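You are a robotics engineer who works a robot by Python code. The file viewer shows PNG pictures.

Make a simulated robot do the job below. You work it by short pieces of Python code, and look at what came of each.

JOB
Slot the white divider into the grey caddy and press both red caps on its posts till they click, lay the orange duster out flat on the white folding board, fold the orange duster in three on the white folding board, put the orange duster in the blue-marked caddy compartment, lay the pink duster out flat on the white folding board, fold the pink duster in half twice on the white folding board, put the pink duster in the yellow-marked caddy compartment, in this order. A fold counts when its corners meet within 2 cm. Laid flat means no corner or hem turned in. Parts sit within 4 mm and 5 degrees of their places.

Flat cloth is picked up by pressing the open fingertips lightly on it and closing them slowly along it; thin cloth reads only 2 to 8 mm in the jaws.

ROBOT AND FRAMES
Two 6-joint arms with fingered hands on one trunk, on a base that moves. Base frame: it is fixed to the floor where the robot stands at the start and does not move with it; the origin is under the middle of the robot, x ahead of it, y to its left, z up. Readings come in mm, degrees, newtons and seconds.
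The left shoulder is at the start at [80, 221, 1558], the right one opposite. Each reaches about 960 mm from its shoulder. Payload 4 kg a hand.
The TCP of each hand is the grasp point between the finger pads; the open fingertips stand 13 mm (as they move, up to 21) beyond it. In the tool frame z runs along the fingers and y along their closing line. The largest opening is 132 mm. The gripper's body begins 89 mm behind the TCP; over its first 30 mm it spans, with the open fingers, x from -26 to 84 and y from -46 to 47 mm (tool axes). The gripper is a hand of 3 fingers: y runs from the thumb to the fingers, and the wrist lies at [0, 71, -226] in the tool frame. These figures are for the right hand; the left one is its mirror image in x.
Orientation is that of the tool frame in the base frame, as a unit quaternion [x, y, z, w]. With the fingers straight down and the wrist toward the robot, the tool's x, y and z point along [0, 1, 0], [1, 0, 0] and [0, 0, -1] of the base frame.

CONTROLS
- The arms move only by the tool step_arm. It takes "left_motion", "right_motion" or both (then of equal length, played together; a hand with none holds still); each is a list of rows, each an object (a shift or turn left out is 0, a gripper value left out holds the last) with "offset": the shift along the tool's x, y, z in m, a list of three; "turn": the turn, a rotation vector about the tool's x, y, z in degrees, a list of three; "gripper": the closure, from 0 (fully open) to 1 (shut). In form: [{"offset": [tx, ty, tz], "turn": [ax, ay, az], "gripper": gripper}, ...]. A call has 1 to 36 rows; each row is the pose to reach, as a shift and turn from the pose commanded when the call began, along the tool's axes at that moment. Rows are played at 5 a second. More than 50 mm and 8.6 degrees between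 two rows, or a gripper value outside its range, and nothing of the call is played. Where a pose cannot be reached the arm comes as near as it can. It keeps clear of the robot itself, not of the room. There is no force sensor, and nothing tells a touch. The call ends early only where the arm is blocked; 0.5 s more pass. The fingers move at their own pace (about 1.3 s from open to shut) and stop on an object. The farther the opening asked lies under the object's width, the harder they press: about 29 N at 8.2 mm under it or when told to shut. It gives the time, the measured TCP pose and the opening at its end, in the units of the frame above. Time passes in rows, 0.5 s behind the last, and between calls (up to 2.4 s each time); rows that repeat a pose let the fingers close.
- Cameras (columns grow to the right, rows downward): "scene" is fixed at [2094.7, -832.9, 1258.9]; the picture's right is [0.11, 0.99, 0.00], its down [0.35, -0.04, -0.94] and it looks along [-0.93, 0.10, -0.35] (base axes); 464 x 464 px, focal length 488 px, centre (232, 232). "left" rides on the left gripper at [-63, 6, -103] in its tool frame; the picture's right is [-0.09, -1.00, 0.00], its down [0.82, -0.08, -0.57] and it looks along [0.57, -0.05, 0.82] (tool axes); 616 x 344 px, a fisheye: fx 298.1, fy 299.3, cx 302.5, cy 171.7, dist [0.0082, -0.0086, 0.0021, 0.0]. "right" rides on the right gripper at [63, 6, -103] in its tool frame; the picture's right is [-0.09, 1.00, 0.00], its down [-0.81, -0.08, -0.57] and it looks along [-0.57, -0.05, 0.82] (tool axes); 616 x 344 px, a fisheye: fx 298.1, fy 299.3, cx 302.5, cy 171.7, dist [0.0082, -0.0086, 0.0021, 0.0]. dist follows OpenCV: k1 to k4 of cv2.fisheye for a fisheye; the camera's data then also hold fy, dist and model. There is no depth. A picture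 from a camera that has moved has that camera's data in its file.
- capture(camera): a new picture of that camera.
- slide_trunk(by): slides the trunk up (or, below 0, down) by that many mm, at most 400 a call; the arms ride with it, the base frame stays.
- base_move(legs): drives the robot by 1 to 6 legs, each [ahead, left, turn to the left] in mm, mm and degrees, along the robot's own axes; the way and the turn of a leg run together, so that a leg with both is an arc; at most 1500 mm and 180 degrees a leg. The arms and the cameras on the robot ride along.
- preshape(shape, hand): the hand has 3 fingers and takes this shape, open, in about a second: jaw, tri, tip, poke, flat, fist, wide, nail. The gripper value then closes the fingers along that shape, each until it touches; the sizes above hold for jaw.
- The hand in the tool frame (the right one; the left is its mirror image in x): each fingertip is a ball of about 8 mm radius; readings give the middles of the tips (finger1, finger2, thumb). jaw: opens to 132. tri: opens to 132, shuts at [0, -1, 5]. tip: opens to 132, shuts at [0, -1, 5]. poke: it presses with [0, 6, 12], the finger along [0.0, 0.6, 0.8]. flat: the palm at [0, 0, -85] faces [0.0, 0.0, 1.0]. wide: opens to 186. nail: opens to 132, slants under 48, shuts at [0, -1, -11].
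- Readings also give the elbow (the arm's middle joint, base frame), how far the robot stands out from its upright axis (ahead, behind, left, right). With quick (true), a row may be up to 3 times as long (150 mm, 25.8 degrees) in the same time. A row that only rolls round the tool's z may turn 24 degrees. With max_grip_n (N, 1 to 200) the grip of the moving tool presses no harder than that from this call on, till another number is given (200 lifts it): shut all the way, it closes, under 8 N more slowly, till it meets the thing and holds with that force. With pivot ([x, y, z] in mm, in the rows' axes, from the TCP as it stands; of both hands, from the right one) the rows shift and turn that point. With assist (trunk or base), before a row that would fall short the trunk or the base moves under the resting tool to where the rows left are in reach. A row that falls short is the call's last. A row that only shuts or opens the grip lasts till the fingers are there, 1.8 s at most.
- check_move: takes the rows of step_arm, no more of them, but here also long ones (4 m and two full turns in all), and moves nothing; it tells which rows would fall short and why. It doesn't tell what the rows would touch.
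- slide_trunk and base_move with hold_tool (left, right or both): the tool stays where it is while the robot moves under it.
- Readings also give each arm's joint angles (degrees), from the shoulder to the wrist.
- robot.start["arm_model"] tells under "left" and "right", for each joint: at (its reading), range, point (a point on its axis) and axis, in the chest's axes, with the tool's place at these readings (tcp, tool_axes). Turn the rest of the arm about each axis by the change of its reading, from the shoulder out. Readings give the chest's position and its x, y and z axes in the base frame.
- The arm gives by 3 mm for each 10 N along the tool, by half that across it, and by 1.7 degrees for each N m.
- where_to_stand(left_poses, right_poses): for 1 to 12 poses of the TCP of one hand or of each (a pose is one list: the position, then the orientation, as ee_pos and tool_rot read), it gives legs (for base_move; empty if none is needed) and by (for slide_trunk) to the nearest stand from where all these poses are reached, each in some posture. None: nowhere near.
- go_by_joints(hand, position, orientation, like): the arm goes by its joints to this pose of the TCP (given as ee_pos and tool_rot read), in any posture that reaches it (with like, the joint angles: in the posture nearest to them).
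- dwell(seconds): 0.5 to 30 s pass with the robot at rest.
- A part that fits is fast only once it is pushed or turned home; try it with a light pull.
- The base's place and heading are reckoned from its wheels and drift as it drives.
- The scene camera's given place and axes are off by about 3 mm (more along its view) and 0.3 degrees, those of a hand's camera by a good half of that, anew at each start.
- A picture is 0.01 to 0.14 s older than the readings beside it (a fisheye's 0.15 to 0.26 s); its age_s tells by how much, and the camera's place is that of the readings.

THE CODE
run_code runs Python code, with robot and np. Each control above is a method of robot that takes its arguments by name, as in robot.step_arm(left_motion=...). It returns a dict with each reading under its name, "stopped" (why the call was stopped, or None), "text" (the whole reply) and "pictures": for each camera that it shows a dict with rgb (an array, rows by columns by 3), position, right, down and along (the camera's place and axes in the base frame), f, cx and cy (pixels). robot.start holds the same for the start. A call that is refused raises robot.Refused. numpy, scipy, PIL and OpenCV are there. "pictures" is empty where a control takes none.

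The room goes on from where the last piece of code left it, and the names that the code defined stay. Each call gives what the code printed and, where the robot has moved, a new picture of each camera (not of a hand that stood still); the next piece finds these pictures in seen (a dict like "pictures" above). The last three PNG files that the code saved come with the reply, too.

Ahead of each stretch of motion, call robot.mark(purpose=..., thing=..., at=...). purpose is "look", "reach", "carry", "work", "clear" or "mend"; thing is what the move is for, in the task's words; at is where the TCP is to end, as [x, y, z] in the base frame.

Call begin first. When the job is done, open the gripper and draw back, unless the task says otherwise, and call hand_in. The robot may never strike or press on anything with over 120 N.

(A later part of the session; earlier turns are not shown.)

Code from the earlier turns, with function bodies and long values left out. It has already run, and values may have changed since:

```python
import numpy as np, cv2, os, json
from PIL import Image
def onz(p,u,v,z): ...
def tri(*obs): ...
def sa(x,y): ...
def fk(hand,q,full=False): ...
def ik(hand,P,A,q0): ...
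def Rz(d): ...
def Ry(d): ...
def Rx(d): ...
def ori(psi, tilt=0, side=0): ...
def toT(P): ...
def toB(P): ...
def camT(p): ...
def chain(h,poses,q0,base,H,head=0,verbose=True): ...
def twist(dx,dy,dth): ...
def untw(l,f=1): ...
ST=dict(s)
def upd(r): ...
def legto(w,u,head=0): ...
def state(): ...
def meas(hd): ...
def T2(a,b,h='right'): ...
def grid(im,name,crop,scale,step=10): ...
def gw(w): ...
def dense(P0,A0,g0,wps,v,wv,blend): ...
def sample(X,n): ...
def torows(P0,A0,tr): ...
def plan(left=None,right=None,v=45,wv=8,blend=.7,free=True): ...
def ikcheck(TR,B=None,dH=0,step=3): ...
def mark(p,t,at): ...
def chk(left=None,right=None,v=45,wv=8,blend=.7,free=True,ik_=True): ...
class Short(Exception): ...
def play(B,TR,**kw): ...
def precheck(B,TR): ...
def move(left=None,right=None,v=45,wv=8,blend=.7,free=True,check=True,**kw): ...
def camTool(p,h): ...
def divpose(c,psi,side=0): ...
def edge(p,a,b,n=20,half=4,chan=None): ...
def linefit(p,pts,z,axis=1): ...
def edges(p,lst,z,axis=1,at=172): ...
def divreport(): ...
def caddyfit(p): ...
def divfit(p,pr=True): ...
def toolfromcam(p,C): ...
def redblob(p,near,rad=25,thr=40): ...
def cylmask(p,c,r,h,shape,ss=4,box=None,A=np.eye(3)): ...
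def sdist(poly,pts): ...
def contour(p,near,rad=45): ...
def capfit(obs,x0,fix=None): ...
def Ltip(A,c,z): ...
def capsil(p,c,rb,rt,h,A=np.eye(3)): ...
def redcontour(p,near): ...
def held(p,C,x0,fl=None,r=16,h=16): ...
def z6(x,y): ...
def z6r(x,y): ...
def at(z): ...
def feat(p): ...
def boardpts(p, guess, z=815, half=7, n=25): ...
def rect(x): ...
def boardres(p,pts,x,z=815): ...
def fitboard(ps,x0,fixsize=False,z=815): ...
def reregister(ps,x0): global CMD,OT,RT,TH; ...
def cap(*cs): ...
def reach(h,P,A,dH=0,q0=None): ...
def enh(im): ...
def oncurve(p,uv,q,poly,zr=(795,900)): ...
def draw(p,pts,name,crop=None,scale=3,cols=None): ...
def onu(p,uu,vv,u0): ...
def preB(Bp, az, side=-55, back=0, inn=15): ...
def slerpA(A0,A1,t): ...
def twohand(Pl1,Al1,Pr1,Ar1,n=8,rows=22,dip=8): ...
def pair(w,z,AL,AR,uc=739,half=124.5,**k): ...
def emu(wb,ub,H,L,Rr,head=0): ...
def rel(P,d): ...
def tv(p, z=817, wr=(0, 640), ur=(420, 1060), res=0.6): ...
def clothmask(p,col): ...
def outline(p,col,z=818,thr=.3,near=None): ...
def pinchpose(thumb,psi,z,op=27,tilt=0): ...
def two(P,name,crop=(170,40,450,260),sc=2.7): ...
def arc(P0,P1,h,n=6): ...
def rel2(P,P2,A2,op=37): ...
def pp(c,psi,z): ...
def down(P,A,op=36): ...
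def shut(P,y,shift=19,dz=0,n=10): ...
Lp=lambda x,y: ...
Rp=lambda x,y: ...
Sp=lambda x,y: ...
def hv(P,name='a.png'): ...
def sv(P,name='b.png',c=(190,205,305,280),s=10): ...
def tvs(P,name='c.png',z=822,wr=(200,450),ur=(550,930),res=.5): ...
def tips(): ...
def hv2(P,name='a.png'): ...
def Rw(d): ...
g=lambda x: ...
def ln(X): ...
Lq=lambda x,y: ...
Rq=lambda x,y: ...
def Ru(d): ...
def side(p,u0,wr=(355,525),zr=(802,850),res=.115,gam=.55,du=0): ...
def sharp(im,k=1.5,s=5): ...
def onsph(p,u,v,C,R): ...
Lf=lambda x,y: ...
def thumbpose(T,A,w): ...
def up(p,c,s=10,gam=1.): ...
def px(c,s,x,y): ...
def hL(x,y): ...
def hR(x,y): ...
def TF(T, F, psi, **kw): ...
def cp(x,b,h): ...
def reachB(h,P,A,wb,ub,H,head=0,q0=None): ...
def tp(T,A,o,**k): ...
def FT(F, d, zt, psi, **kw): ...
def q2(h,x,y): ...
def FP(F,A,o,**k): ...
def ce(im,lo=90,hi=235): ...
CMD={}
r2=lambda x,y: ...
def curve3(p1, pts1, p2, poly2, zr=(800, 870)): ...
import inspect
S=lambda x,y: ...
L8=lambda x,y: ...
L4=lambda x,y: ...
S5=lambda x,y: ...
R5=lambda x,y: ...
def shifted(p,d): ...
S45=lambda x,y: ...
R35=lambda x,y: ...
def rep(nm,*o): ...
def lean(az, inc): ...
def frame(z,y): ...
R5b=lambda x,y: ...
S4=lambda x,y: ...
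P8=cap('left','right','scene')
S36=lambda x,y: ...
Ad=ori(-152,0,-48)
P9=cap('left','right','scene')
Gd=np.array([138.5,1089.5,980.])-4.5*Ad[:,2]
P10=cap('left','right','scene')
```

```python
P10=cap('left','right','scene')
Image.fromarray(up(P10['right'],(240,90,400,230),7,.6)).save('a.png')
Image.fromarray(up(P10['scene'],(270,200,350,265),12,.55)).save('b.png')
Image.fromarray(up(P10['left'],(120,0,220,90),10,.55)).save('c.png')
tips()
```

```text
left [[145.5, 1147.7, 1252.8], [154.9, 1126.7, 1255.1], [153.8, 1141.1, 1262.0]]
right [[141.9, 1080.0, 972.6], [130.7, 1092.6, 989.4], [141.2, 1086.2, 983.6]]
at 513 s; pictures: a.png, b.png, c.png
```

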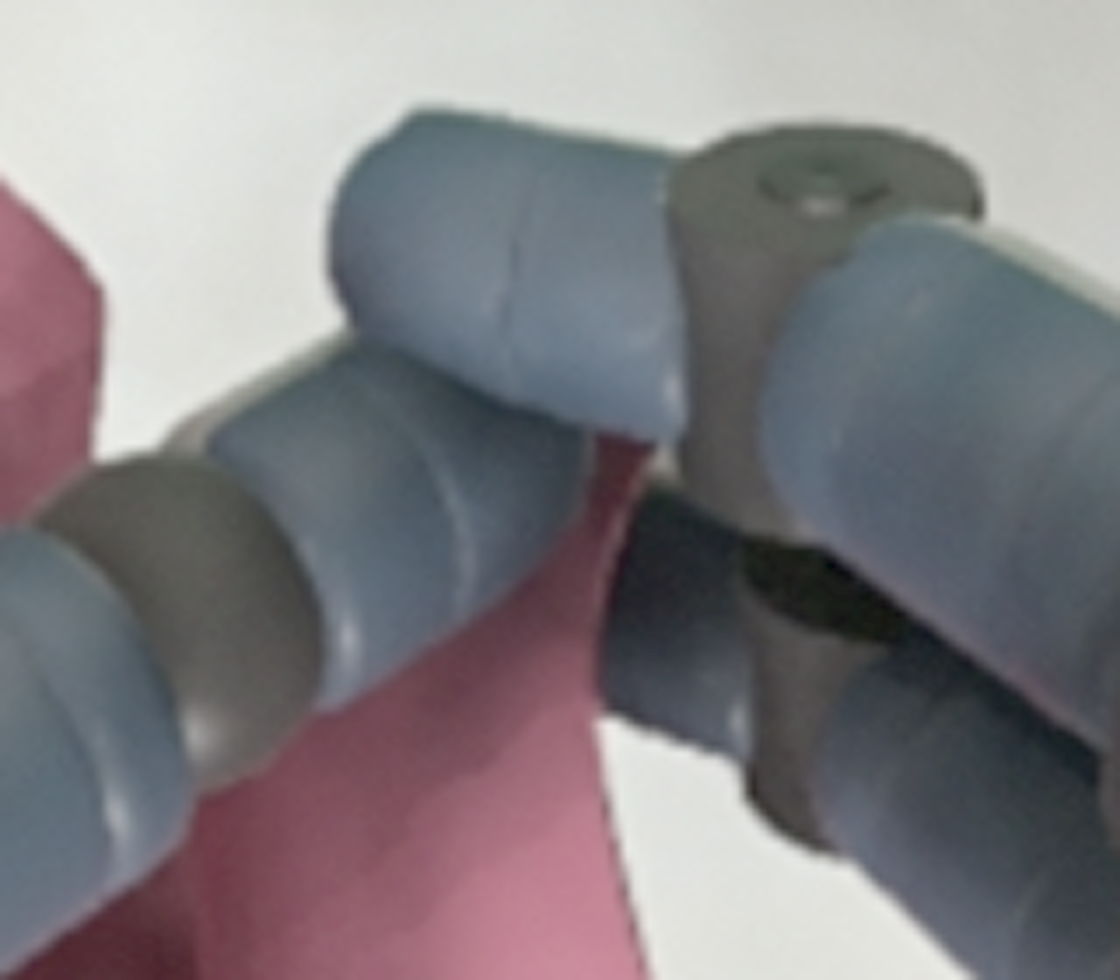

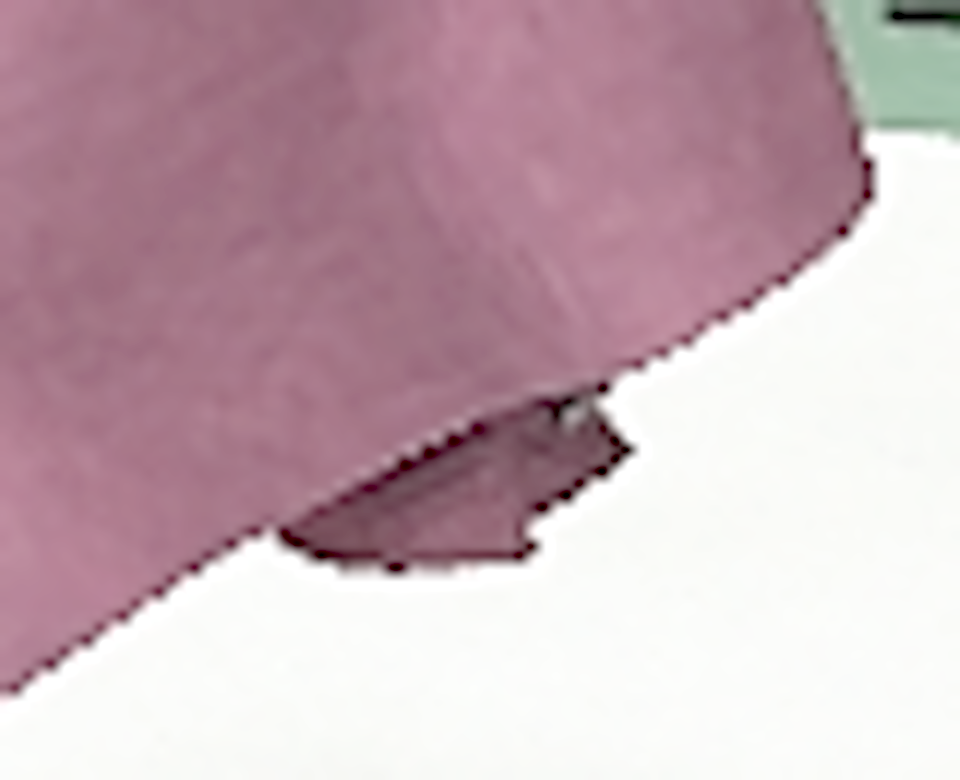

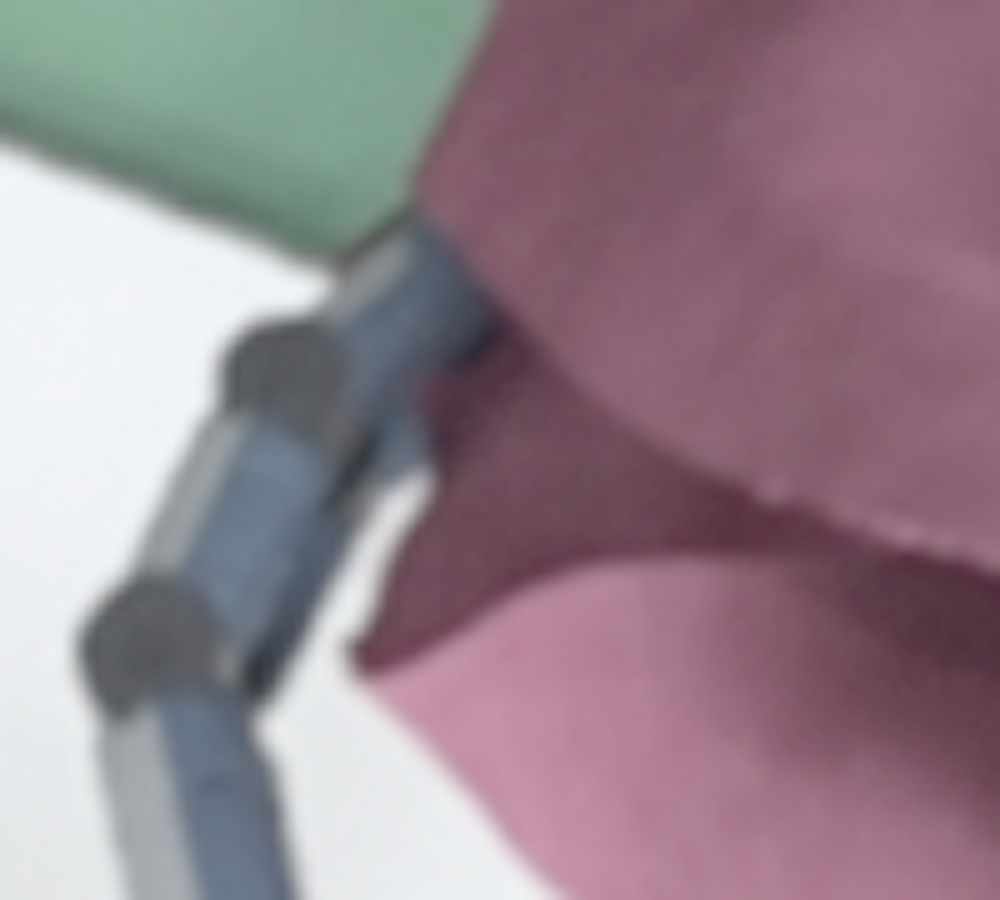

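```python
Al1=Ru(-15)@ori(-178,-22); Ar1=Ru(-8)@ori(-152,-12)
print(reach('left',[175,1234,1130],Al1),reach('right',[175,953,1130],Ar1))
CMD['left']=meas('left')
L,Rr=twohand([175,1234,1130],Al1,[175,953,1130],Ar1,n=8,rows=16,dip=14)
B,TR=plan(L,Rr,45,8,.7,False); print(precheck(B,TR)[1][:300])
for wb in (-250,-290,-330):
    print('base',wb)
    for nm,(w,z,tl) in dict(far=(450,1060,-22),low=(70,836,-30)).items():
        print(' ',nm,reachB('left',[w,880,z],ori(-180,tl),wb,740,1556),reachB('right',[w,600,z],ori(-158,tl),wb,740,1556))
    for F in (FT([-18,740,781],112,837,-180),):
        a=FT([-18,880,781],112,837,-180); b=FT([-18,600,781],112,837,-158)
        print('  scoop',reachB('left',a['p'],a['A'],wb,740,1556),reachB('right',b['p'],b['A'],wb,740,1556))
    print('  fold',reachB('left',[250,880,836],ori(-180,10),wb,740,1556),reachB('right',[250,600,836],ori(-158,10),wb,740,1556))
```

```text
([-7.0, -11.0, 0.0, 129.0, -1.0, -56.0, -162.0], 0.0) ([-10.0, -1.0, 0.0, 125.0, 10.0, -76.0, 160.0], 0.0)
every row is in reach
base -250
  far ([-10.0, 16.0, 0.0, 87.0, -13.0, -42.0, -166.0], 0.0) ([-3.0, 16.0, 0.0, 86.0, 24.0, -44.0, 153.0], 0.0)
  low ([-49.0, -31.0, 0.0, 88.0, -94.0, -45.0, -63.0], 0.0) ([-12.0, -34.0, 0.0, 89.0, 147.0, -17.0, 29.0], 0.0)
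  scoop ([-60.0, -31.0, 0.0, 85.0, -86.0, -53.0, -62.0], 0.0) ([-38.0, -34.0, 0.0, 86.0, 49.0, 20.0, 140.0], 0.0)
  fold ([-11.0, 6.0, 0.0, 70.0, -8.0, -47.0, -165.0], 0.0) ([-10.0, 6.0, 0.0, 70.0, 8.0, -47.0, 164.0], 0.0)
base -290
  far ([-9.0, 22.0, 0.0, 78.0, -13.0, -39.0, -166.0], 0.0) ([-3.0, 23.0, 0.0, 76.0, 26.0, -42.0, 151.0], 0.0)
  low ([-36.0, -27.0, 0.0, 86.0, -100.0, -34.0, -64.0], 0.0) ([-8.0, -29.0, 0.0, 87.0, 131.0, -17.0, 43.0], 0.0)
  scoop ([-43.0, -28.0, 0.0, 84.0, -94.0, -39.0, -64.0], 0.0) ([-24.0, -30.0, 0.0, 85.0, 9.0, 12.0, 172.0], 0.0)
  fold ([-10.0, 13.0, 0.0, 61.0, -7.0, -45.0, -166.0], 0.0) ([-9.0, 13.0, 0.0, 61.0, 9.0, -45.0, 163.0], 0.0)
base -330
  far ([-8.0, 29.0, 0.0, 67.0, -13.0, -35.0, -166.0], 0.0) ([-3.0, 30.0, 0.0, 65.0, 28.0, -38.0, 147.0], 0.0)
  low ([-28.0, -23.0, 0.0, 84.0, -103.0, -27.0, -65.0], 0.0) ([-6.0, -24.0, 0.0, 84.0, 120.0, -17.0, 53.0], 0.0)
  scoop ([-32.0, -24.0, 0.0, 82.0, -98.0, -30.0, -66.0], 0.0) ([-21.0, -26.0, 0.0, 83.0, 7.0, 9.0, 172.0], 6.7)
  fold ([-10.0, 21.0, 0.0, 50.0, -7.0, -41.0, -166.0], 0.0) ([-8.0, 21.0, 0.0, 49.0, 10.0, -42.0, 161.0], 0.0)
at 513 s; pictures: scene
```

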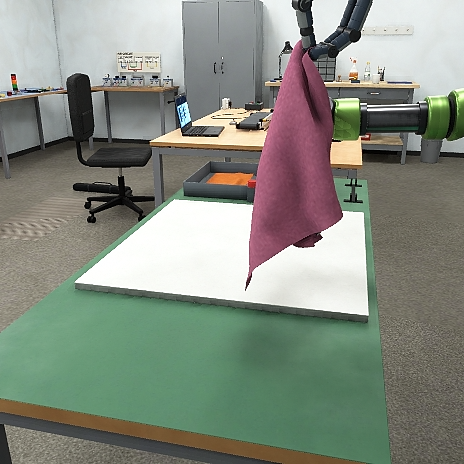

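```python
mark('carry','pink duster, spread it',[175,1093,1130])
move(left=L,right=Rr,free=False)
P11=cap('left','right','scene')
hv2(P11,'a.png'); sv(P11,'b.png',c=(200,40,410,340),s=4)
```

```text
left at [ 175.2 1233.5 1129.9] err [ 0.2 -0.5 -0.1] rot [-0.4 -0.4  0.2] w 6.5 H 1556.3 t 517.5
  right at [ 175.2  952.4 1130.5] err [ 0.2 -0.6  0.5] rot [-0.4 -0.3  0.1] w 1.4 H 1556.3 t 517.5
at 518 s; pictures: scene, right, left, a.png, b.png
```

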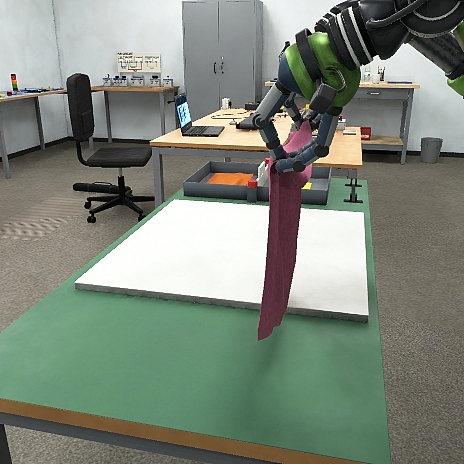

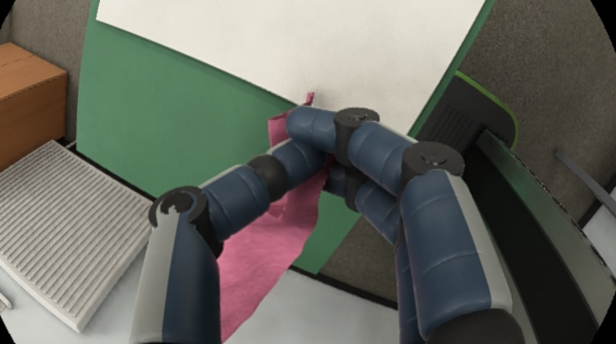

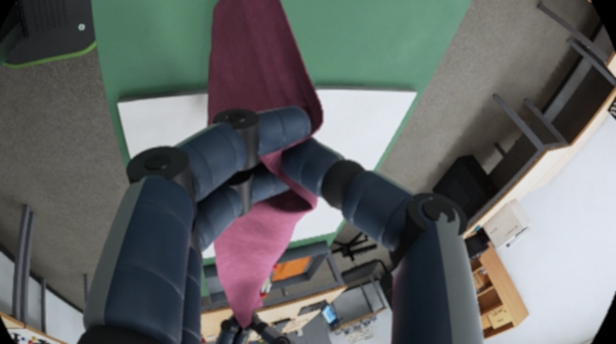

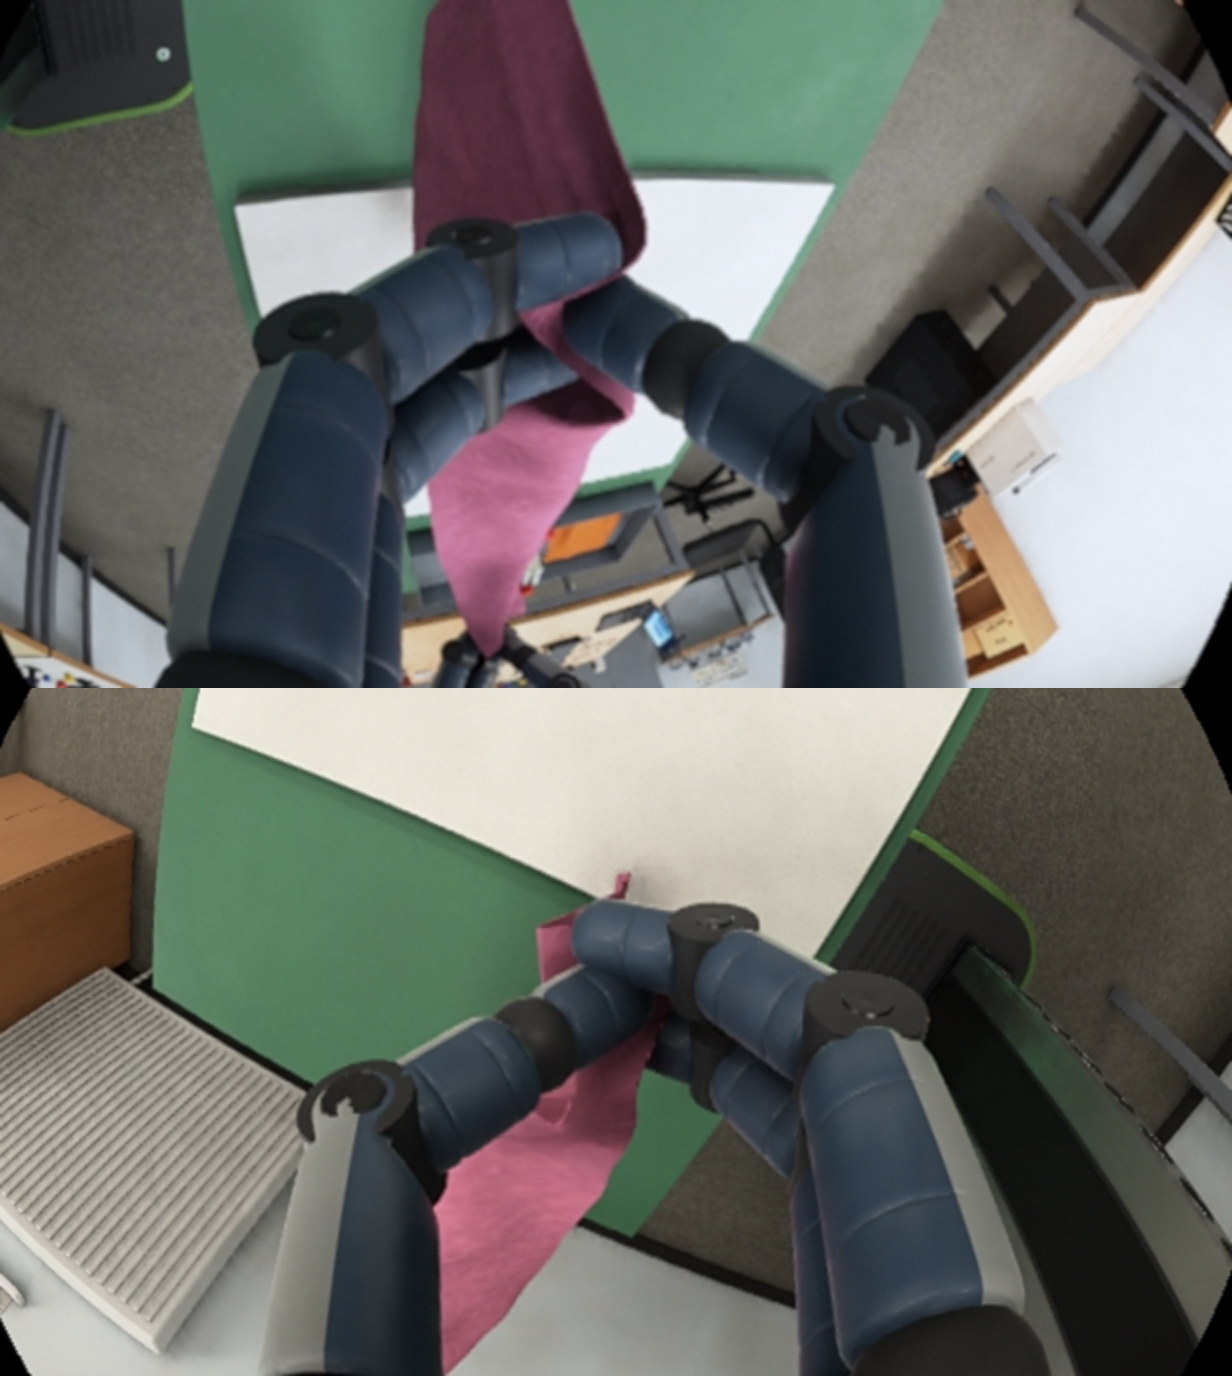

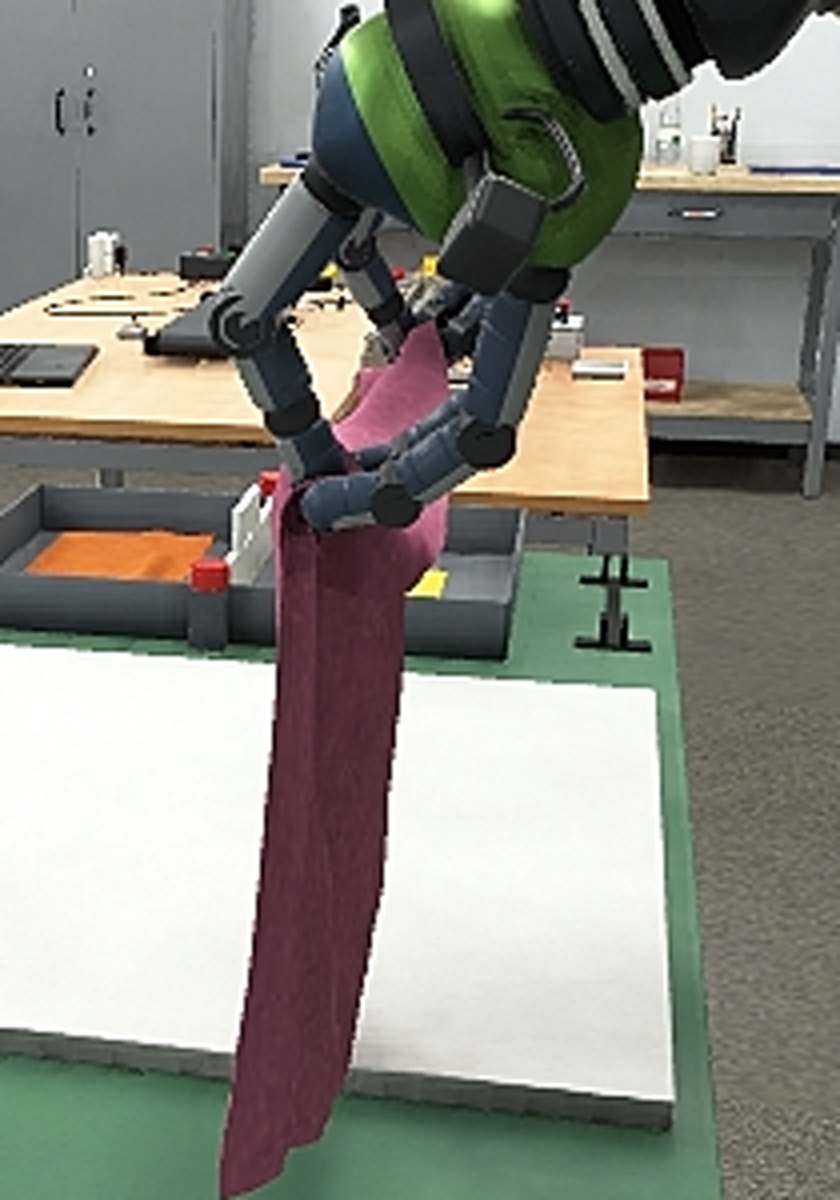

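```python
P11=cap('left','right','scene')
Image.fromarray(up(P11['right'],(200,80,400,344),4,.7)).save('a.png')
Image.fromarray(up(P11['left'],(180,160,360,344),6,.7)).save('c.png')
S4b=lambda x,y: px((200,40),4,x,y)
polyL=[q2('left',*p) for p in [(630,415),(560,412),(500,425),(450,455),(430,490),(438,560),(465,620),(487,655)]]
print(curve3(P11['scene'],[S4b(*p) for p in [(408,590),(435,565),(447,520),(449,440),(443,370),(432,325)]],P11['left'],polyL,zr=(1040,1150)))
polyR=[q2('right',*p) for p in [(660,1010),(640,1100),(632,1140),(600,1200),(520,1290),(445,1370)]]
print(curve3(P11['scene'],[S4b(*p) for p in [(435,565),(447,520),(449,440),(443,370),(432,325)]],P11['right'],polyR,zr=(1040,1150)))
for u0 in (1220,1250): print('B',onu(P11['scene'],258,339,u0).round())
print('C',[onz(P11['right'],*q2('right',625,875),z).round() for z in (840,870,900)])
```

```text
[([159.4, 1032.9, 1040.0], np.float64(5.8)), ([151.9, 987.8, 1040.0], np.float64(1.0)), ([153.1, 907.4, 1042.0], np.float64(0.2)), ([141.5, 1095.2, 1116.5], np.float64(0.1)), ([151.8, 1006.6, 1129.0], np.float64(0.1)), ([157.9, 999.6, 1146.5], np.float64(0.2))]
[([142.9, 1112.7, 1072.0], np.float64(0.7)), ([142.1, 1071.2, 1080.0], np.float64(0.2)), ([147.1, 1013.8, 1101.0], np.float64(0.3)), ([153.2, 987.3, 1126.0], np.float64(0.5)), ([157.9, 999.6, 1146.5], np.float64(0.7))]
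B [ 197. 1220.  852.]
B [ 192. 1250.  871.]
C [array([ 185., 1006.,  840.]), array([185., 998., 870.]), array([185., 990., 900.])]
at 518 s; pictures: a.png, c.png
```

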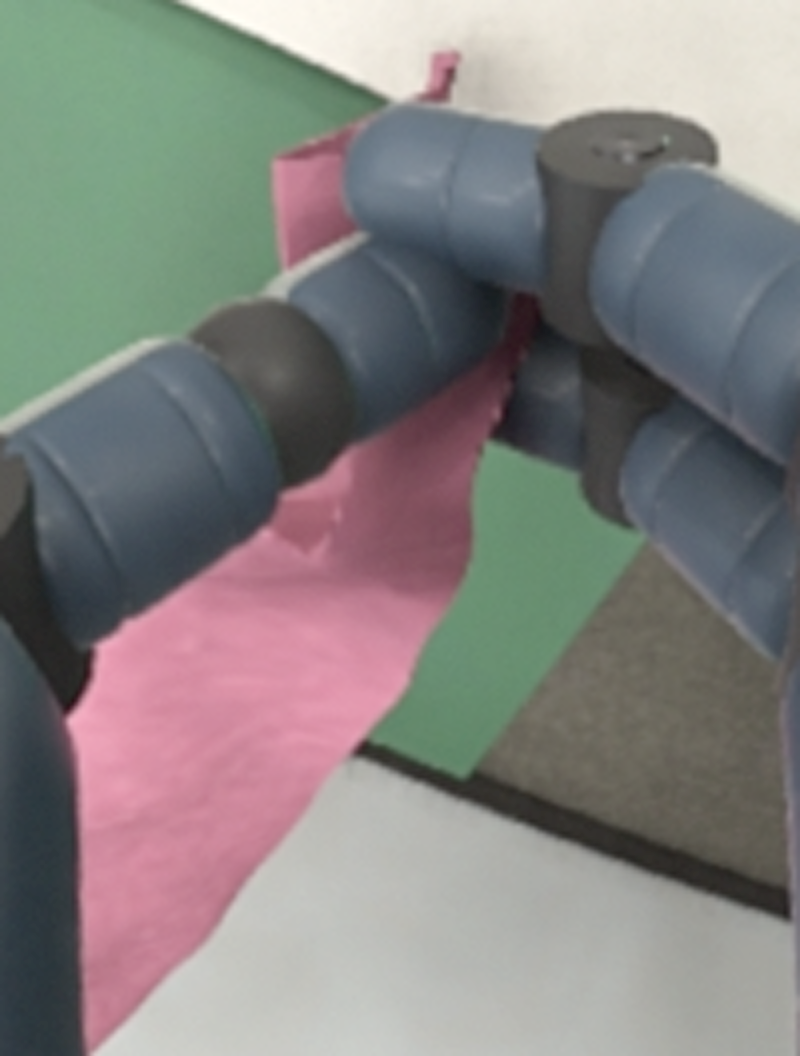

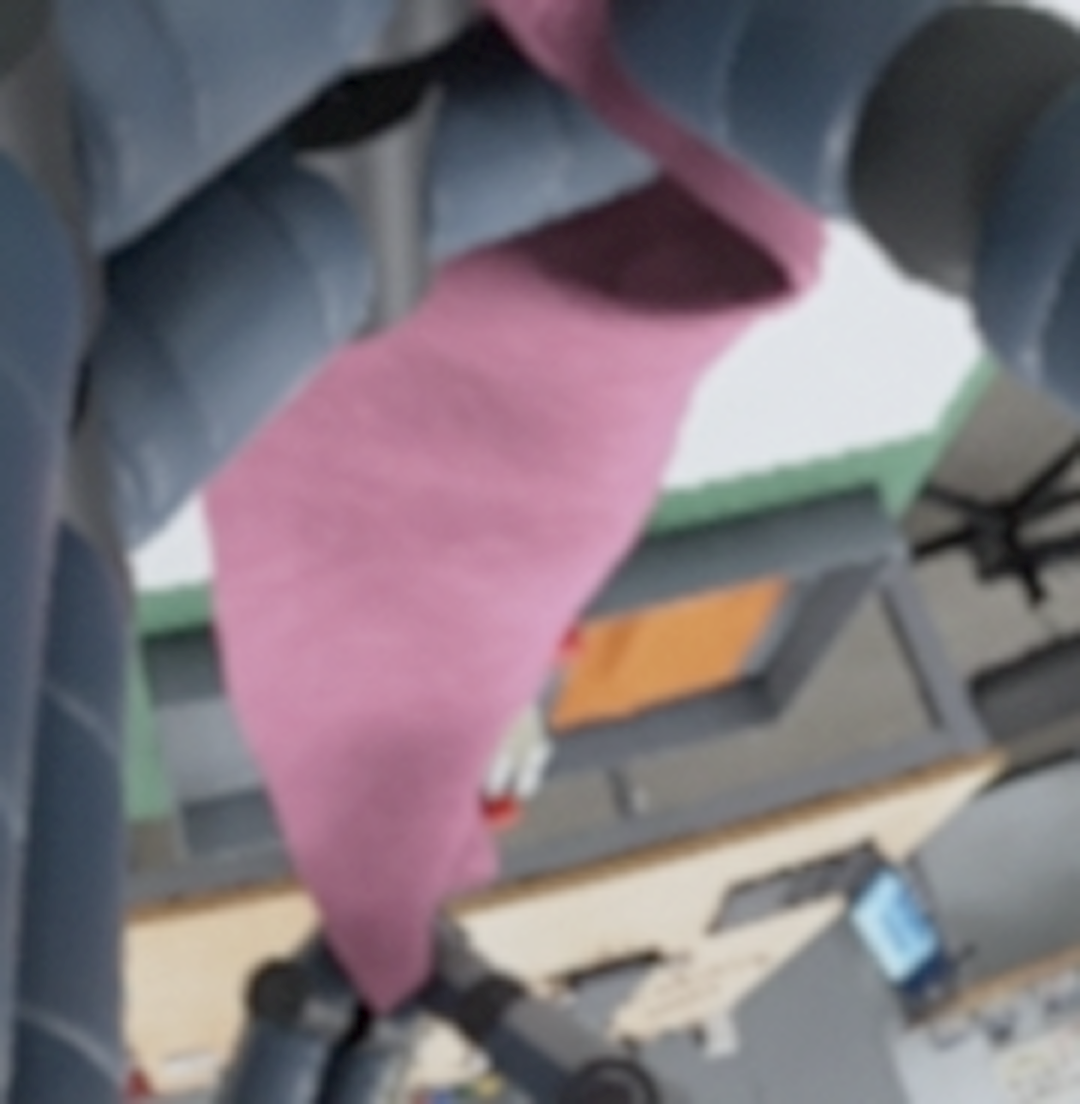

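```python
def chain(h,W,wb,ub,H,head=0,q=None):
    q=q or ST[h+'_joint angles']; out=[]
    for w in W:
        q,e=reachB(h,w['p'],w['A'],wb,ub,H,head,q0=q); out.append(([int(x) for x in np.array(q)[[0,1,3,4,5,6]]],e))
    return out
for wb,H in ((-260,1450),(-300,1450),(-260,1400),(-300,1400)):
    print('base',wb,H)
    for h,u,psi in (('left',895,-178),('right',585,-155)):
        W=[dict(p=[480,u,1120],A=ori(psi,-22)),dict(p=[280,u,960],A=ori(psi,-22)),dict(p=[70,u,836],A=ori(psi,-22)),dict(p=[110,u,840],A=ori(psi,0)),FT([-18,u,781],112,837,psi),dict(p=[28,u,835],A=ori(psi,-5)),dict(p=[290,u,836],A=ori(psi,10))]
        print('  ',h,chain(h,W,wb,740,H))
```

```text
base -260 1450
   left [([-8, 29, 95, -10, -63, -171], 0.0), ([-13, -8, 116, -18, -48, -161], 0.0), ([-35, -38, 115, -60, -38, -106], 0.0), ([-17, -23, 115, -15, -55, -156], 0.0), ([-52, -41, 110, -76, -50, -82], 0.0), ([-30, -37, 121, -30, -48, -135], 0.0), ([-9, 10, 83, -6, -64, -168], 0.0)]
   right [([0, 30, 93, 24, -66, 157], 0.0), ([0, -7, 115, 28, -52, 149], 0.0), ([-1, -39, 116, 54, -27, 118], 0.0), ([-9, -23, 115, 13, -54, 160], 0.0), ([-16, -44, 111, 84, -8, 93], 0.0), ([-12, -38, 121, 15, -40, 159], 0.0), ([-7, 10, 83, 10, -65, 160], 0.0)]
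base -300 1450
   left [([-8, 34, 86, -10, -59, -171], 0.0), ([-12, -2, 110, -16, -48, -162], 0.0), ([-27, -33, 113, -52, -33, -118], 0.0), ([-15, -17, 111, -13, -56, -160], 0.0), ([-37, -37, 109, -74, -36, -91], 0.0), ([-24, -32, 118, -24, -47, -144], 0.0), ([-8, 17, 74, -6, -62, -169], 0.0)]
   right [([0, 36, 83, 25, -62, 155], 0.0), ([0, -1, 109, 28, -52, 149], 0.0), ([0, -33, 113, 49, -29, 123], 0.0), ([-7, -17, 111, 14, -56, 159], 0.0), ([-10, -38, 109, 70, -15, 105], 0.0), ([-9, -32, 119, 16, -44, 156], 0.0), ([-6, 17, 74, 11, -63, 159], 0.0)]
base -260 1400
   left [([-8, 33, 98, -9, -70, -172], 0.0), ([-13, -6, 123, -16, -57, -164], 0.0), ([-35, -40, 125, -53, -42, -116], 0.0), ([-17, -23, 123, -14, -63, -159], 0.0), ([-52, -44, 120, -70, -52, -91], 0.0), ([-30, -38, 130, -27, -55, -139], 0.0), ([-9, 10, 91, -6, -72, -169], 0.0)]
   right [([0, 34, 96, 23, -72, 160], 0.0), ([0, -5, 122, 25, -60, 154], 0.0), ([-1, -41, 125, 44, -32, 129], 0.0), ([-9, -23, 124, 12, -62, 162], 0.0), ([-16, -47, 121, 49, -11, 128], 0.0), ([-12, -40, 130, 13, -47, 162], 0.0), ([-7, 10, 91, 10, -73, 161], 0.0)]
base -300 1400
   left [([-8, 38, 89, -9, -65, -172], 0.0), ([-12, 0, 116, -15, -56, -165], 0.0), ([-27, -34, 122, -44, -38, -128], 0.0), ([-15, -17, 119, -12, -64, -162], 0.0), ([-37, -40, 118, -66, -39, -102], 0.0), ([-24, -32, 127, -22, -55, -148], 0.0), ([-8, 17, 83, -5, -70, -169], 0.0)]
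   right [([0, 39, 86, 24, -68, 158], 0.0), ([0, 1, 115, 26, -59, 154], 0.0), ([0, -35, 122, 40, -35, 133], 0.0), ([-7, -17, 119, 13, -64, 161], 0.0), ([-10, -41, 119, 49, -18, 126], 0.0), ([-9, -33, 127, 15, -51, 159], 0.0), ([-6, 17, 83, 10, -71, 160], 0.0)]
at 518 s; pictures: none, as the robot has not moved
```

```python
mark('carry','pink duster to the folding board',[212,740,1130])
upd(robot.base_move(legs=[legto(-300,740,0)])); CMD={}
state()
Pl,Al=meas('left'); Pr,Ar=meas('right'); um=(Pl[1]+Pr[1])/2
mark('carry','pink duster to the folding board',[500,um,1125])
move(left=[dict(p=[500,um+152,1238],A=Ru(-12)@ori(-176,-24),n=9)],right=[dict(p=[500,um-152,1238],A=Ru(-8)@ori(-154,-18),n=9)])
upd(robot.slide_trunk(by=-112)); CMD={}
state()
P12=cap('left','right','scene')
hv2(P12,'a.png'); sv(P12,'b.png',c=(60,60,300,320),s=4.5)
```

```text
t 520.6 base [-303.2  745.1] -0.1 H 1556.3
left [ 213.2  883.9 1130.2] y [-0.92, -0.14, -0.36] z [0.383, -0.231, -0.894] psi -171.6 w 6.5 [-7.6, -11.6, 0.0, 129.4, -2.0, -54.7, -160.7]
right [ 212.6  603.9 1131.1] y [-0.86, -0.49, -0.14] z [0.187, -0.046, -0.981] psi -150.2 w 1.4 [-9.8, -1.3, 0.0, 125.6, 9.4, -76.4, 159.7]
  left at [ 500.2  893.1 1238.1] err [ 0.2 -2.8  0.1] rot [-0.2  0.1 -0.1] w 6.5 H 1555.7 t 524.0
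  right at [ 500.5  588.5 1237. ] err [ 0.5 -3.4 -1. ] rot [ 0.1 -0.   0.1] w 1.4 H 1555.7 t 524.0
t 526.1 base [-303.1  744.8] -0.1 H 1443.5
left [ 499.6  893.7 1126.2] y [-0.91, -0.15, -0.38] z [0.406, -0.166, -0.899] psi -170.9 w 6.5 [-4.2, 35.4, 0.0, 85.7, -2.2, -57.1, -164.2]
right [ 499.4  589.6 1126.3] y [-0.85, -0.46, -0.25] z [0.28, 0.004, -0.96] psi -151.9 w 1.4 [-3.5, 41.7, 0.0, 78.3, 15.7, -67.0, 154.6]
at 526 s; pictures: scene, right, left, a.png, b.png
```

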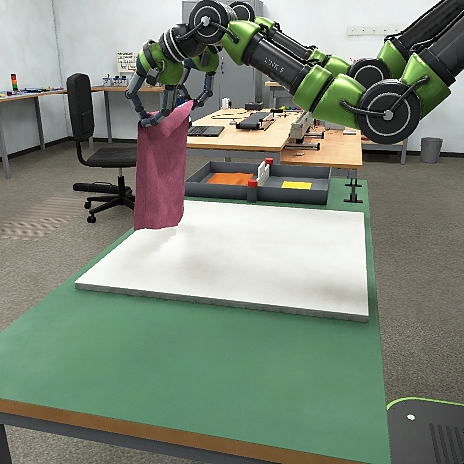

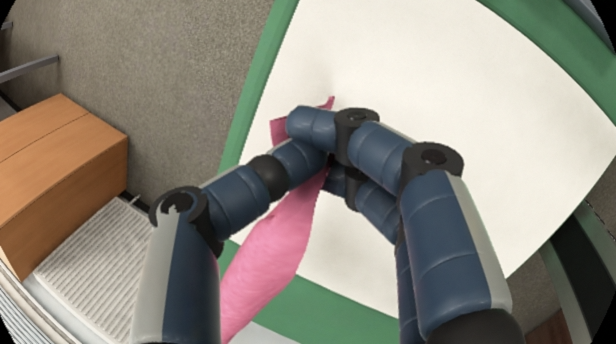

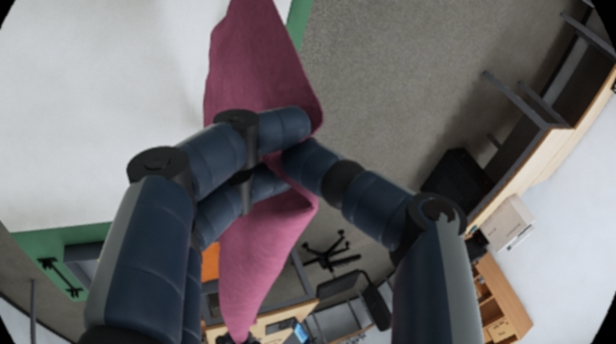

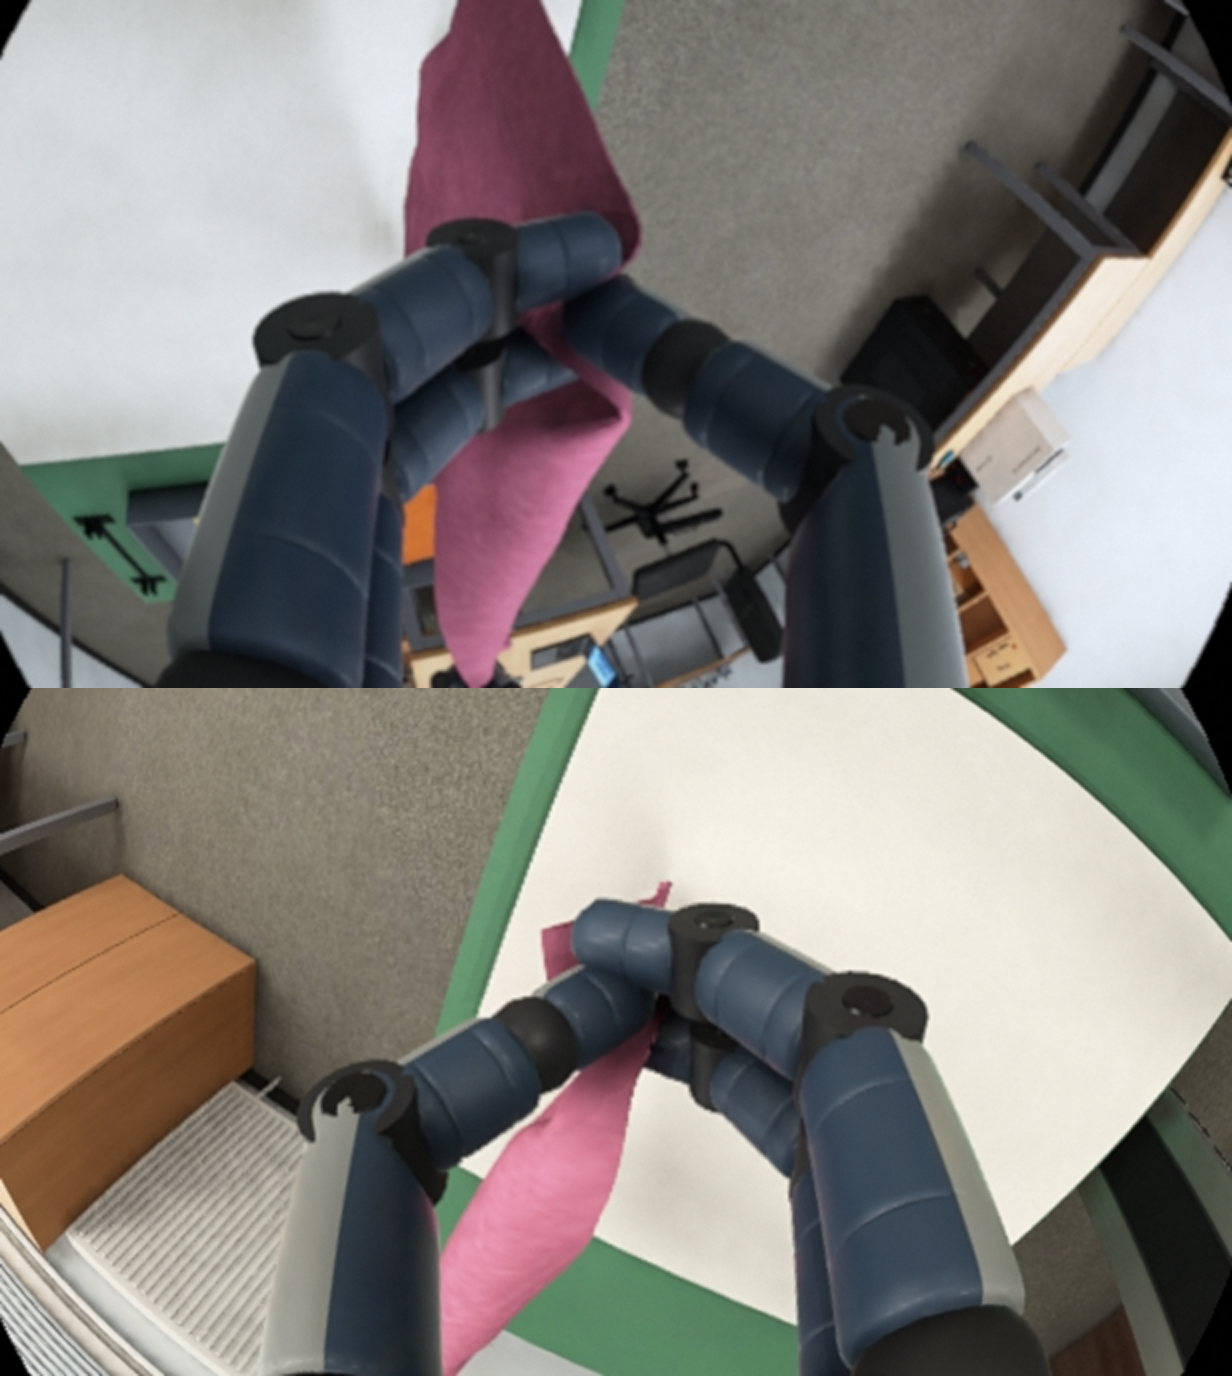

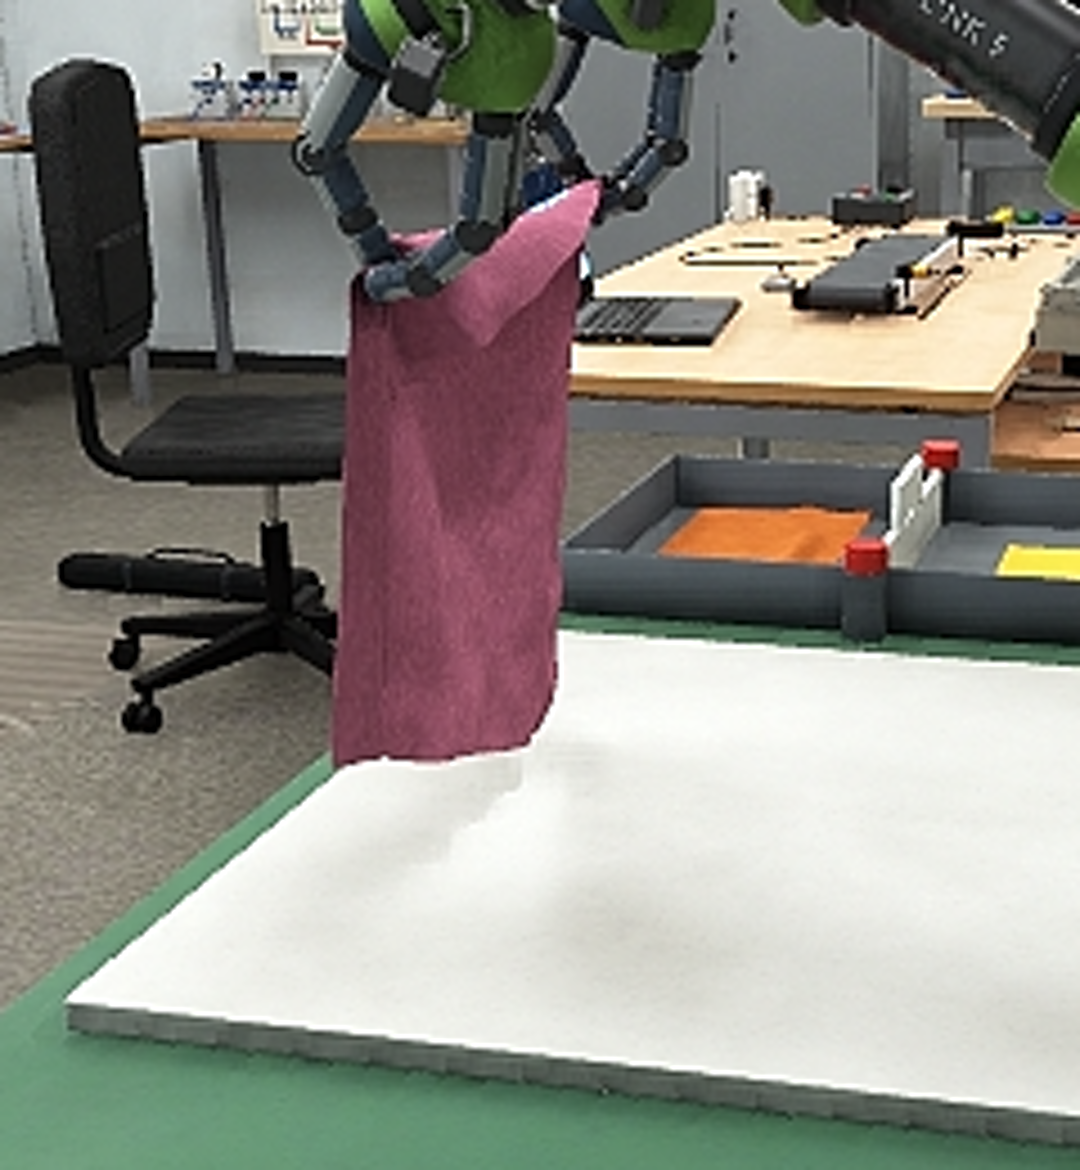

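```python
S45b=lambda x,y: px((60,60),4.5,x,y)
polyR=[q2('right',*p) for p in [(660,1010),(630,1110),(618,1180),(590,1240),(520,1300),(445,1370)]]
polyL=[q2('left',*p) for p in [(625,415),(560,415),(500,425),(450,450),(436,490),(434,580),(445,640),(468,684)]]
pts=[S45b(*p) for p in [(455,315),(482,346),(520,310),(560,265),(590,225)]]
print(curve3(P12['scene'],pts,P12['right'],polyR,zr=(1040,1150)))
print(curve3(P12['scene'],pts,P12['left'],polyL,zr=(1040,1150)))
for u0 in (890,910,930): print('B',onu(P12['scene'],*S45b(333,768),u0).round())
print('mid',tri((P12['scene'],*S45b(525,745)),(P12['left'],*q2('left',422,65))))
print('C',tri((P12['scene'],*S45b(556,690)),(P12['right'],*q2('right',670,883))))
x,res,n=fitboard([P12['right'],P12['left']],[320,740,0,583,604.5],True); print(x.round(2),res,n)
```

```text
[([489.6, 828.0, 1095.0], np.float64(0.7)), ([482.9, 811.0, 1077.5], np.float64(0.7)), ([479.0, 764.4, 1088.5], np.float64(0.7)), ([476.1, 707.0, 1104.0], np.float64(0.9)), ([476.1, 653.5, 1119.0], np.float64(0.9))]
[([498.1, 806.4, 1091.5], np.float64(0.4)), ([498.0, 771.2, 1070.5], np.float64(0.4)), ([474.5, 777.1, 1090.5], np.float64(0.7)), ([468.7, 729.0, 1107.0], np.float64(0.4)), ([470.6, 670.5, 1121.0], np.float64(0.5))]
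B [542. 890. 878.]
B [533. 910. 886.]
B [523. 930. 894.]
mid (array([478.1, 841.3, 877.9]), [18.8, 18.8])
C (array([508.2, 647.9, 843.8]), [0.3, 0.3])
[320.9 741.5   0.1 583.  604.5] 0.47708533494567157 [[12, 12, 13, 13], [12, 1, 0, 0]]
at 526 s; pictures: none, as the robot has not moved
```

```python
Pl,Al=meas('left'); Pr,Ar=meas('right'); um=742
Al2=Ru(-6)@ori(-186,-22); Ar2=ori(-150,-20)
path=[(492,1124,158,2.5),(462,1102,161,2),(400,1062,161,2.5),(250,960,161,6),(135,880,161,5),(70,838,161,4.5)]
L=[dict(p=[w+2,um+d,z],A=slerpA(Al,Al2,(500-w)/430),n=n) for w,z,d,n in path]
Rr=[dict(p=[w-3,um-d,z],A=slerpA(Ar,Ar2,(500-w)/430),n=n) for w,z,d,n in path]
mark('work','lay the pink duster flat on the board',[70,um,838])
move(left=L,right=Rr)
tips()
P13=cap('left','right','scene')
hv2(P13,'a.png'); sv(P13,'b.png',c=(170,170,400,320),s=5.5)
```

```text
left at [ 72.1 903.8 836.9] err [ 0.1  0.8 -1.1] rot [ 0.  0. -0.] w 6.5 H 1443.9 t 532.6
  right at [ 66.  582.3 836.7] err [-1.   1.3 -1.3] rot [-0.3  0.2 -0.2] w 1.4 H 1443.9 t 532.6
left [[70.4, 915.9, 831.8], [65.3, 892.1, 831.9], [73.3, 903.8, 839.3]]
right [[72.2, 572.2, 834.3], [58.4, 592.1, 832.2], [66.3, 582.2, 838.0]]
at 533 s; pictures: scene, right, left, a.png, b.png
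```

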